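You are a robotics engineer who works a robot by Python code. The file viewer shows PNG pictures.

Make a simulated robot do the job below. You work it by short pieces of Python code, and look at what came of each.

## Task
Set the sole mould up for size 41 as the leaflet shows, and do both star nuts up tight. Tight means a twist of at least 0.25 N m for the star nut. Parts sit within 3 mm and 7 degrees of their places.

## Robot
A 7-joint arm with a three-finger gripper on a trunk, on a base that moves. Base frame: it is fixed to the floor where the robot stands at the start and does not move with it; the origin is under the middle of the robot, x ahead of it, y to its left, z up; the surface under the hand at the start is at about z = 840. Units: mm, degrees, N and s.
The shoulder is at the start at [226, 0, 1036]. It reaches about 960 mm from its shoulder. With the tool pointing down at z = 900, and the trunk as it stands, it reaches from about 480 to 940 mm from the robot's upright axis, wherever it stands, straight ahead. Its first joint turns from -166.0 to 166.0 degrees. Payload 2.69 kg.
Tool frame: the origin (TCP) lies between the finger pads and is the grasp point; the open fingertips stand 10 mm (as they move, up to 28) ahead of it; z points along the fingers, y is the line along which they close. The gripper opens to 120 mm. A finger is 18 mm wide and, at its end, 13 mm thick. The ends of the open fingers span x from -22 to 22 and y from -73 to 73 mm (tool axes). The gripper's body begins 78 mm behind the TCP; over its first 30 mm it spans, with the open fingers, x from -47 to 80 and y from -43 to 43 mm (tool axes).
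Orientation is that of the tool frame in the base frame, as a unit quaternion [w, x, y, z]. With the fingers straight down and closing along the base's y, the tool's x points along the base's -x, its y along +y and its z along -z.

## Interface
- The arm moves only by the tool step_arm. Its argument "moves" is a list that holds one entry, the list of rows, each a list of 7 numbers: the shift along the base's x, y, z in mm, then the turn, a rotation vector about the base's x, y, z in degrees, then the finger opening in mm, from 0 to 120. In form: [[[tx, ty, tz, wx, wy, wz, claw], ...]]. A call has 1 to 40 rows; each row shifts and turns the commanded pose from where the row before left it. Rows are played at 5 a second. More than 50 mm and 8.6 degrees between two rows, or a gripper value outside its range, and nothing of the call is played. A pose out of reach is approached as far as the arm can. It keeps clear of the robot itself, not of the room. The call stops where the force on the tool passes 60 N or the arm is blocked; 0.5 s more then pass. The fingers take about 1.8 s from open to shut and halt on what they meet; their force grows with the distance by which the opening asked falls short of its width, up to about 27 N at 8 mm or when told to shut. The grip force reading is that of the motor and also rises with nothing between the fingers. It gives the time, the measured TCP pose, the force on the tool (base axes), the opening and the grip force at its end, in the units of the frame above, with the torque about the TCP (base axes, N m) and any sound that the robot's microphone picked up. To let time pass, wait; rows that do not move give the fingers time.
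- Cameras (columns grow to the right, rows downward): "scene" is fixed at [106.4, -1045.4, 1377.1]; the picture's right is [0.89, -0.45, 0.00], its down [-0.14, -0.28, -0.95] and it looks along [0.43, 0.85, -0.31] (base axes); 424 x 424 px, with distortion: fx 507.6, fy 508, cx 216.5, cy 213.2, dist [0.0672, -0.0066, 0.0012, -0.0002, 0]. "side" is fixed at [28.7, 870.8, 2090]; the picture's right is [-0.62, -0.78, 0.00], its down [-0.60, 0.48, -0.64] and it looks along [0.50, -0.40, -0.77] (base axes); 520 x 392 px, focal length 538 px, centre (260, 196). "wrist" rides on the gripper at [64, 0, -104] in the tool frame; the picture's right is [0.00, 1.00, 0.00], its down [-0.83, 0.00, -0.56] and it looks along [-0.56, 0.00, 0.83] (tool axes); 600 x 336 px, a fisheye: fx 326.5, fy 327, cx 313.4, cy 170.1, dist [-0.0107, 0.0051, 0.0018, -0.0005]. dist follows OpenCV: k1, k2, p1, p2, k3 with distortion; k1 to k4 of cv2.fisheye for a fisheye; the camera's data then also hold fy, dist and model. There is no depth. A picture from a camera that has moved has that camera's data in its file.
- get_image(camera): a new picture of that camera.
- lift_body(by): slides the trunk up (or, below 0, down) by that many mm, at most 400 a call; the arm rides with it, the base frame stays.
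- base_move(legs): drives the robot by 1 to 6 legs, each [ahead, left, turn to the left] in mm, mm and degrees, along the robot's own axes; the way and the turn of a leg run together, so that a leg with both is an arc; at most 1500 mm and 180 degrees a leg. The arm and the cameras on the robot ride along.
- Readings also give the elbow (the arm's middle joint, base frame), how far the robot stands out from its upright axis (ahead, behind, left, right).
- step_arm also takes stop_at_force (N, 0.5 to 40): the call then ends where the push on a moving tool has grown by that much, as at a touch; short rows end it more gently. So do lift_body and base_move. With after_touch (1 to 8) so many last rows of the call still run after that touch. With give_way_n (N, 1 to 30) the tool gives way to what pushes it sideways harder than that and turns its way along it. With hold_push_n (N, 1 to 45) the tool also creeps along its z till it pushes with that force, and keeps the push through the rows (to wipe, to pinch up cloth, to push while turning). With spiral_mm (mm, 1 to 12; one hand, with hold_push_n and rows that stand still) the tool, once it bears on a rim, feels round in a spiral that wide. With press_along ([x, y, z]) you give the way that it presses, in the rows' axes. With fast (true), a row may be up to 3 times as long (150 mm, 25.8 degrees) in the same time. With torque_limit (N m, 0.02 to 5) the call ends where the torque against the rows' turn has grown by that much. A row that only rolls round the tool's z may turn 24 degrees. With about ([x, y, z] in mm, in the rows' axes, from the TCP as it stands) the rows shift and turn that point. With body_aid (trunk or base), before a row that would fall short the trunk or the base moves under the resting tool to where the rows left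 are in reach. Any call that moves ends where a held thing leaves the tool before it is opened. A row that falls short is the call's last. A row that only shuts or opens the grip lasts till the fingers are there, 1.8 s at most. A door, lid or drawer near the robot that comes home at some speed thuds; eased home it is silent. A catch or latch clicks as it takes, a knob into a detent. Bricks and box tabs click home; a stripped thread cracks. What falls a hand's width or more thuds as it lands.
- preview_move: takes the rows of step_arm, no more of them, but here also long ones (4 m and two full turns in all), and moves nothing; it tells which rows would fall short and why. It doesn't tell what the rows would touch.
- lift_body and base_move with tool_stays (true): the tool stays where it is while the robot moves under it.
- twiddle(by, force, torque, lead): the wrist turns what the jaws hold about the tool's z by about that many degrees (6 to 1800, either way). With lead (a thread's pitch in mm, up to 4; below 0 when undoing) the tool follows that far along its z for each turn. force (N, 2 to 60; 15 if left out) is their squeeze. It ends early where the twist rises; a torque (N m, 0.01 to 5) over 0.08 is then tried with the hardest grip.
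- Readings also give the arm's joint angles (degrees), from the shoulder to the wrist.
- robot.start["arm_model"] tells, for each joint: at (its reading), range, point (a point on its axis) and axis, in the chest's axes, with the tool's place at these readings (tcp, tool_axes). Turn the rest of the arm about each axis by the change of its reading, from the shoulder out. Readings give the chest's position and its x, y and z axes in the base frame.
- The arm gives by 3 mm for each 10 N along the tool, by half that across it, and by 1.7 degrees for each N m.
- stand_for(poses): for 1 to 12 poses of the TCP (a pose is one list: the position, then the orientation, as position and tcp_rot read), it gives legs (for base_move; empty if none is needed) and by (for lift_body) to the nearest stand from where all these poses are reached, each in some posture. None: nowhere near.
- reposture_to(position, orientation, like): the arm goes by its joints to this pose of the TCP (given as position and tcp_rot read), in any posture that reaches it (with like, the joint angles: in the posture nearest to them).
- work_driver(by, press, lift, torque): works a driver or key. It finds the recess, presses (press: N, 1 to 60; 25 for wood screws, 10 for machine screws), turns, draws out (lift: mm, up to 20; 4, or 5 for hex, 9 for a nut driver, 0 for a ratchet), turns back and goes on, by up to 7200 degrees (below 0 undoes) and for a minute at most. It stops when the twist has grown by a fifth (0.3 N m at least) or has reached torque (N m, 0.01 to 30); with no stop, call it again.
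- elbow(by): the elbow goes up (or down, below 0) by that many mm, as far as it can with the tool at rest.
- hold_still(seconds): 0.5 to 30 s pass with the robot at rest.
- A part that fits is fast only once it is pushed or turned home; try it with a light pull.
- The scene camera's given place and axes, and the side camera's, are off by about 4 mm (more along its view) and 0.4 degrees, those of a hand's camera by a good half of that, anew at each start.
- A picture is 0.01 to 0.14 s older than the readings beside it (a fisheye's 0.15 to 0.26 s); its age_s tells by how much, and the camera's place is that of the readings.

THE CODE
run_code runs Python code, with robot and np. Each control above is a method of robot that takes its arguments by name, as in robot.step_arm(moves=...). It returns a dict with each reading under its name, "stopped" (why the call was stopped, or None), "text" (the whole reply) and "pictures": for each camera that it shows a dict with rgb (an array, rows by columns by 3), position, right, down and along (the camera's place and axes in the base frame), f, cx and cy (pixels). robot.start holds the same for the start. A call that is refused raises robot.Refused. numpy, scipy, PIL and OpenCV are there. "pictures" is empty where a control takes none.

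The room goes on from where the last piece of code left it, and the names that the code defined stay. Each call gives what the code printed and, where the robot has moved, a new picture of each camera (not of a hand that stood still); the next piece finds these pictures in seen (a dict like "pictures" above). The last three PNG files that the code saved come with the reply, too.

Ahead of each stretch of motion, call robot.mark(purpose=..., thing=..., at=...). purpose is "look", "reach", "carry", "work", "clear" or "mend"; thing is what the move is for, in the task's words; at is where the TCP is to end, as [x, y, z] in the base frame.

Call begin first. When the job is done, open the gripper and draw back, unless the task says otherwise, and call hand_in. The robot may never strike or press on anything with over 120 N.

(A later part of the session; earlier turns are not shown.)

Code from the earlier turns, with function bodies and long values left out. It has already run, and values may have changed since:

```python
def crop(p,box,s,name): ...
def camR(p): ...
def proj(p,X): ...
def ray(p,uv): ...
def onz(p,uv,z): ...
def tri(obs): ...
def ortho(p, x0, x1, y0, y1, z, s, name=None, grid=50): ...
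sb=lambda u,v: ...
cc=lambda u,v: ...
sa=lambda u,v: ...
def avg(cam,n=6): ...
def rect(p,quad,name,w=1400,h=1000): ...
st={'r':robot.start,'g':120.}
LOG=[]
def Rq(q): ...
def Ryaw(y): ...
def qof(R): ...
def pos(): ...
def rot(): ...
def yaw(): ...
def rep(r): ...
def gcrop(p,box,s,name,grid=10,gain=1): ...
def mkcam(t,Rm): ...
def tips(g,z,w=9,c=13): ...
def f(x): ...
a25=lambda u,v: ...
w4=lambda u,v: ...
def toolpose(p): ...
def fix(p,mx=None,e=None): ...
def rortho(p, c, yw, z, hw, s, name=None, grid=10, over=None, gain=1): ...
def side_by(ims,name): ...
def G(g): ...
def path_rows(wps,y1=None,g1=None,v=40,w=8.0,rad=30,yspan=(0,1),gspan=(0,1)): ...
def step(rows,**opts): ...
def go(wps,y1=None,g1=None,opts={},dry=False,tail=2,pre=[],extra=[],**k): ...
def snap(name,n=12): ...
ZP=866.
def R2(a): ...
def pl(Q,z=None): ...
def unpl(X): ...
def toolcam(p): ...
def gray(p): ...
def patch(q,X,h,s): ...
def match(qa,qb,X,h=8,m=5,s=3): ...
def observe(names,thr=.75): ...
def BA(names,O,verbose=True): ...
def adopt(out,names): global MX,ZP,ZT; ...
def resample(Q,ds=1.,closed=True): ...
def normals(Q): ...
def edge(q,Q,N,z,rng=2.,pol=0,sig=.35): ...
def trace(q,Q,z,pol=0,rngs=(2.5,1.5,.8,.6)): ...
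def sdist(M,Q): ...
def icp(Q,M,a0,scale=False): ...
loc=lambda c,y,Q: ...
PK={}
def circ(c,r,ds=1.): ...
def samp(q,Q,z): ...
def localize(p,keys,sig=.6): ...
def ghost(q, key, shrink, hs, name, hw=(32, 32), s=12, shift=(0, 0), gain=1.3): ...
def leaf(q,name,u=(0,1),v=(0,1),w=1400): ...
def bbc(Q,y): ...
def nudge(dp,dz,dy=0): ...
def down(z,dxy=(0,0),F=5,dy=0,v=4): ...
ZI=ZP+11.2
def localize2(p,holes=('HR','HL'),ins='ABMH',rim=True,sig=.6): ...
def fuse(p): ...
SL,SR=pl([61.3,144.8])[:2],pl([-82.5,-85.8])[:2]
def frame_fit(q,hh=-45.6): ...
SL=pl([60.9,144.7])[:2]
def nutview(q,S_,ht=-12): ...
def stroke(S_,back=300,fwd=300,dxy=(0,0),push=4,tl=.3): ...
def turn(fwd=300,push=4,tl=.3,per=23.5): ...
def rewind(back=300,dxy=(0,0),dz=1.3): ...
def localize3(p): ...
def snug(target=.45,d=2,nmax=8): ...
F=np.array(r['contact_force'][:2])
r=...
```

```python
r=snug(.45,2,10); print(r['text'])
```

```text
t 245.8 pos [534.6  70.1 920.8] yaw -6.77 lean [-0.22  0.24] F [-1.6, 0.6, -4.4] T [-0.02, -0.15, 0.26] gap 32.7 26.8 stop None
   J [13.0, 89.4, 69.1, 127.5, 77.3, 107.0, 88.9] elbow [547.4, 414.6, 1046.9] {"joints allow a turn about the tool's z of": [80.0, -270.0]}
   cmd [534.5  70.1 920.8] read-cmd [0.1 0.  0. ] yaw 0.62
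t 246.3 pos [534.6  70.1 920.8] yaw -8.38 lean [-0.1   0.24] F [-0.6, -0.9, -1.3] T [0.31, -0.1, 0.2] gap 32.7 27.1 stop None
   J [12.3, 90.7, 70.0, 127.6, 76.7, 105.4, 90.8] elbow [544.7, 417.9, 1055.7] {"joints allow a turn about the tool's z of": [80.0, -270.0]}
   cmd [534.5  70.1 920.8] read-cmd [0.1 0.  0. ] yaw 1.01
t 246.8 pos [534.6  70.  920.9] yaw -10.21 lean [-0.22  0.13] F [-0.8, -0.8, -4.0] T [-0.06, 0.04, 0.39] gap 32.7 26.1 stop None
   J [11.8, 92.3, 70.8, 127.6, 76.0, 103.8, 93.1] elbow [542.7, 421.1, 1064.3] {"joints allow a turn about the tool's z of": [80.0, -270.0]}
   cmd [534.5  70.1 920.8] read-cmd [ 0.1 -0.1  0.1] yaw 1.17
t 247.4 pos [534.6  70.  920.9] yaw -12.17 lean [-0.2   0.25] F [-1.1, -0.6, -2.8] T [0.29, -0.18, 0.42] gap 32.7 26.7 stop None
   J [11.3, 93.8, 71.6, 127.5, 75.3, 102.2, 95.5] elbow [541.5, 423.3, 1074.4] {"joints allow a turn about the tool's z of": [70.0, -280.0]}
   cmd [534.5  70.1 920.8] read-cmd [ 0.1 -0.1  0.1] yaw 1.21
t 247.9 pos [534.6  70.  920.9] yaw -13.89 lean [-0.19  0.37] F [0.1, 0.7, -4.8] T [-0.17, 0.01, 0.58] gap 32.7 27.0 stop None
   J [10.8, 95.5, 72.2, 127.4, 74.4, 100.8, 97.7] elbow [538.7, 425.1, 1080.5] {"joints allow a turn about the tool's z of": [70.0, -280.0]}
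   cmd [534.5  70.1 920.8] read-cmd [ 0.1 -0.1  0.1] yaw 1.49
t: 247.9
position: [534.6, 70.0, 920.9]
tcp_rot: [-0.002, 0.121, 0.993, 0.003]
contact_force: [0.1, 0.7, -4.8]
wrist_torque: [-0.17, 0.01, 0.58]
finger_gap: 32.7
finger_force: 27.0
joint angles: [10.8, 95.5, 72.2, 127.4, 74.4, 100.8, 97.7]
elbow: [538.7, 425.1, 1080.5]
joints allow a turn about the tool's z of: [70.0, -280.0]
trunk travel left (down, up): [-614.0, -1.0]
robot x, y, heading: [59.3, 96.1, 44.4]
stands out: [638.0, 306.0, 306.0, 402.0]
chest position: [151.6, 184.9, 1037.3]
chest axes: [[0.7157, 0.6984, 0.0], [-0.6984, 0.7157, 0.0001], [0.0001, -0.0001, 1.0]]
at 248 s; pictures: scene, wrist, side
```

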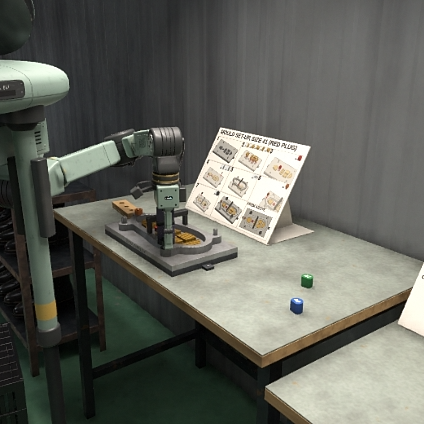

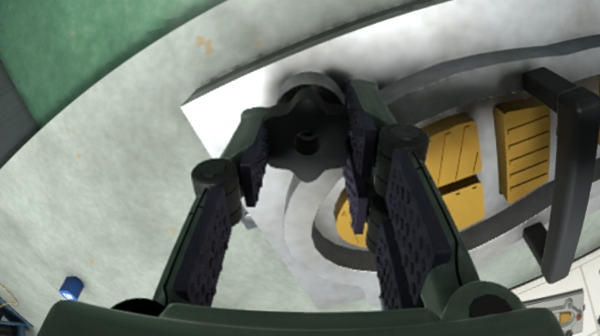

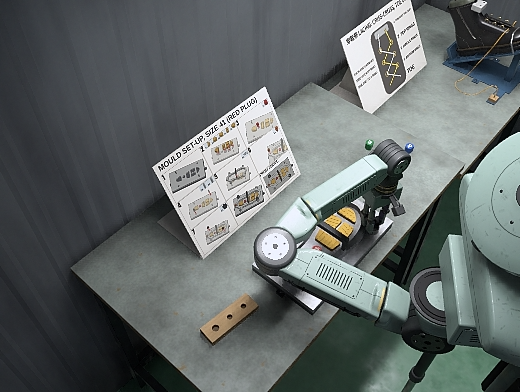

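```python
robot.mark(purpose='clear',thing='second star nut',at=[560,40,1060])
step([[0,0,0,0,0,1,54],G(54)])
c=st['cmd']
r=go([[c[0],c[1],985],[560,40,1060]],None,120,gspan=(.35,1),rad=30,tail=4); assert r
p=snap('end'); q=localize2(p,())
rortho(q,pl([-8,35]),10,ZP+20,(120,200),3.8,'a.png',grid=0,gain=1.3,over=[(np.c_[circ(c,19.3),np.full(len(circ(c,19.3)),ZP+42)],(0,255,0)) for c in (SL,SR)]+[(np.c_[PK[k],np.full(len(PK[k]),ZI)],(255,0,0)) for k in 'ABMHP'])
gcrop(avg('scene',4),(95,190,245,280),10,'b.png',grid=0,gain=1.3)
print([ (l['t'],k,l[k]) for l in LOG for k in l if 'sound' in k.lower() or 'hear' in k.lower()])
```

```text
t 249.0 pos [535.   71.4 923.5] yaw -14.01 lean [-0.19  0.37] F [-0.3, 0.0, -0.2] T [-0.01, -0.03, 0.01] gap 53.8 0.0 stop None
   J [10.3, 97.3, 72.8, 127.3, 73.4, 99.2, 98.4] elbow [534.7, 426.4, 1093.1] {"joints allow a turn about the tool's z of": [70.0, -280.0]}
   cmd [534.5  70.1 920.8] read-cmd [0.5 1.3 2.7] yaw 0.38
t 251.3 pos [ 561.6   42.  1062.2] yaw -14.02 lean [0.01 0.11] F [-0.8, 0.0, -0.3] T [0.01, -0.02, 0.03] gap 120.1 0.0 stop None
   J [16.0, 111.2, 63.7, 108.6, 60.3, 106.1, 104.5] elbow [529.0, 383.7, 1183.8] {'mean force': [0.04, -0.06, 0.0], "joints allow a turn about the tool's z of": [70.0, -280.0]}
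   cmd [ 560.   40. 1060.] read-cmd [1.6 2.  2.2] yaw 0.36
   cam-implied TCP - cmd [0.97 2.51 3.06] lean [-0.13  0.02]
localize n 408 rms 0.26 e [ 0.15  0.72 -0.66  0.12  0.05 -0.01] T [ 561.12   43.23 1062.4 ] T-cmd [1.12 3.23 2.4 ] yaw -14.07 lean [-0.18  0.15]
[]
at 251 s; pictures: scene, wrist, side, a.png, b.png
```

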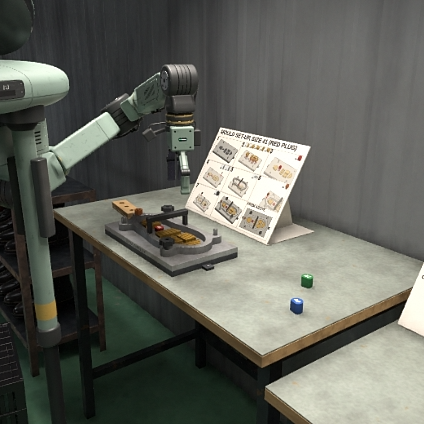

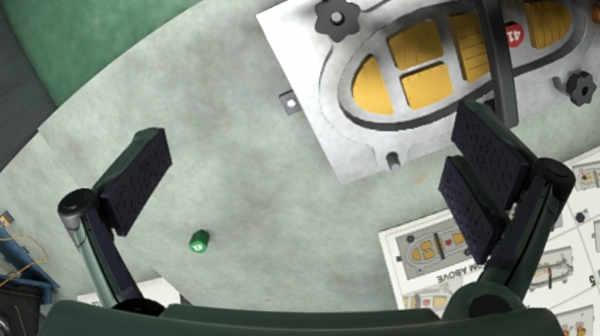

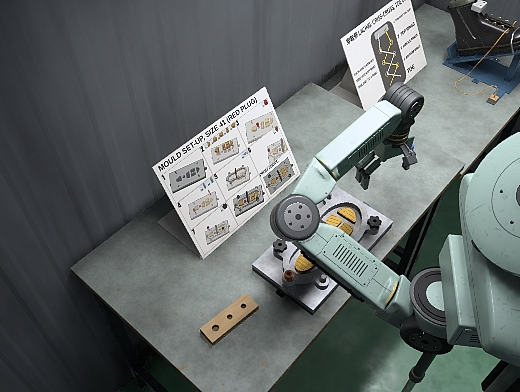

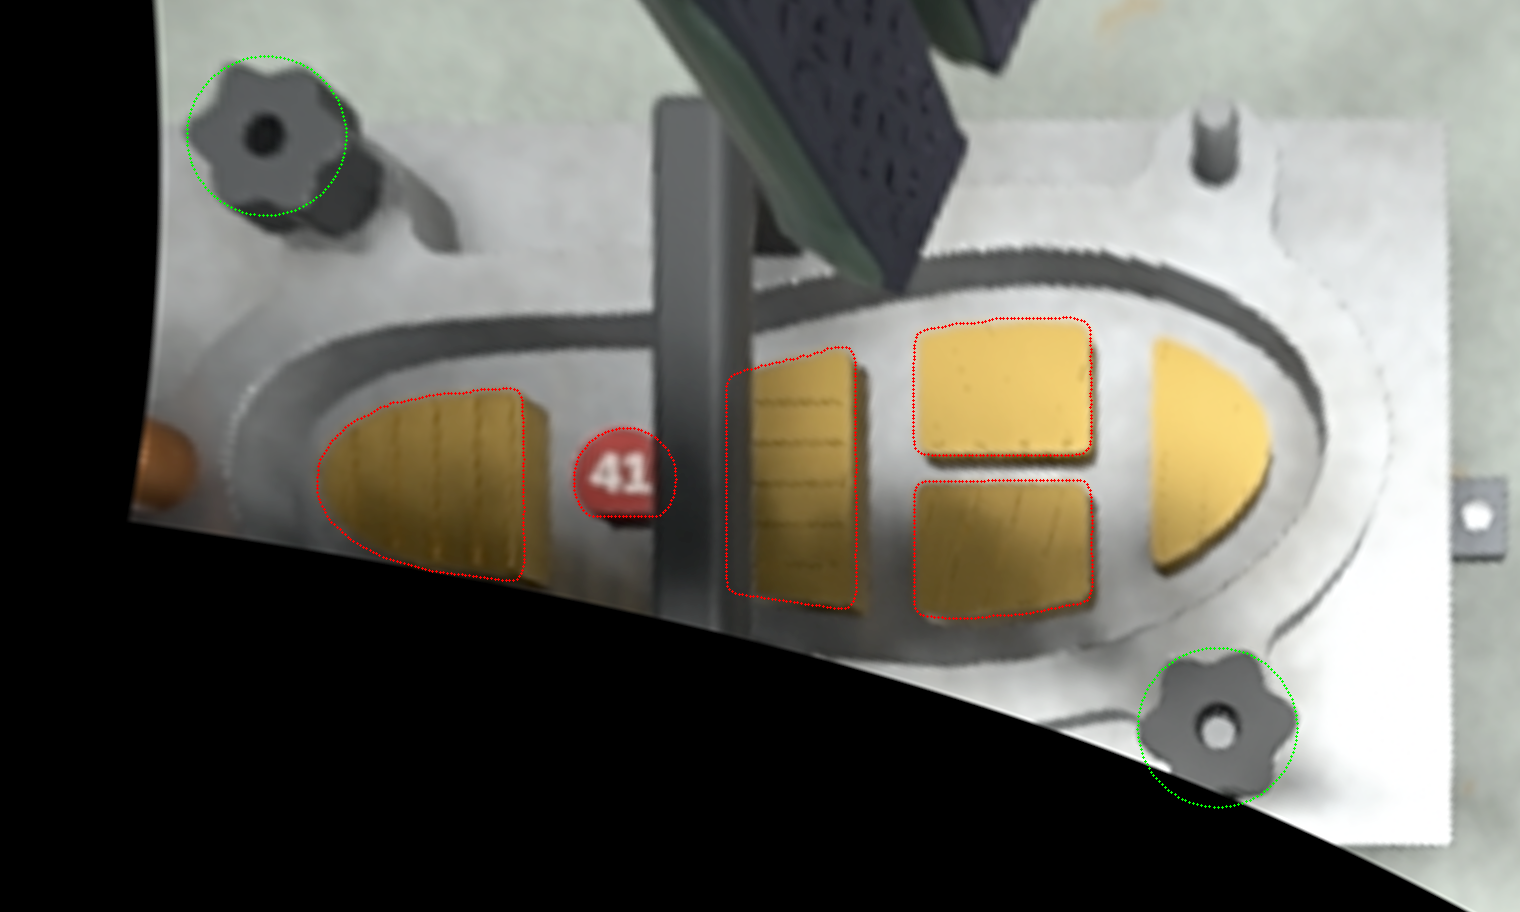

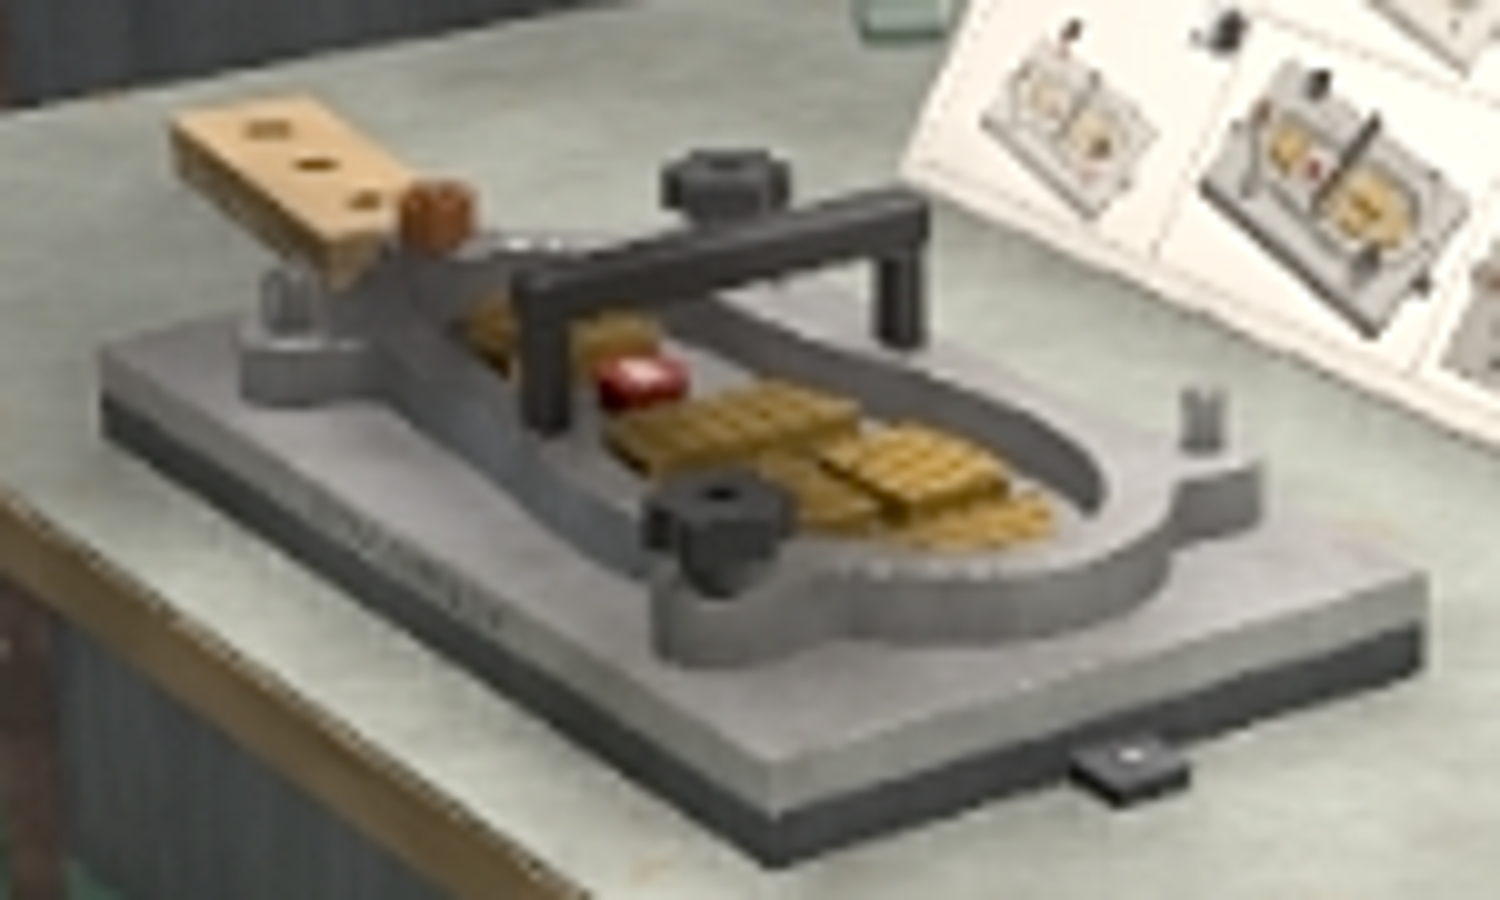

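Request:
hand_in()

```text
Handed in.
```

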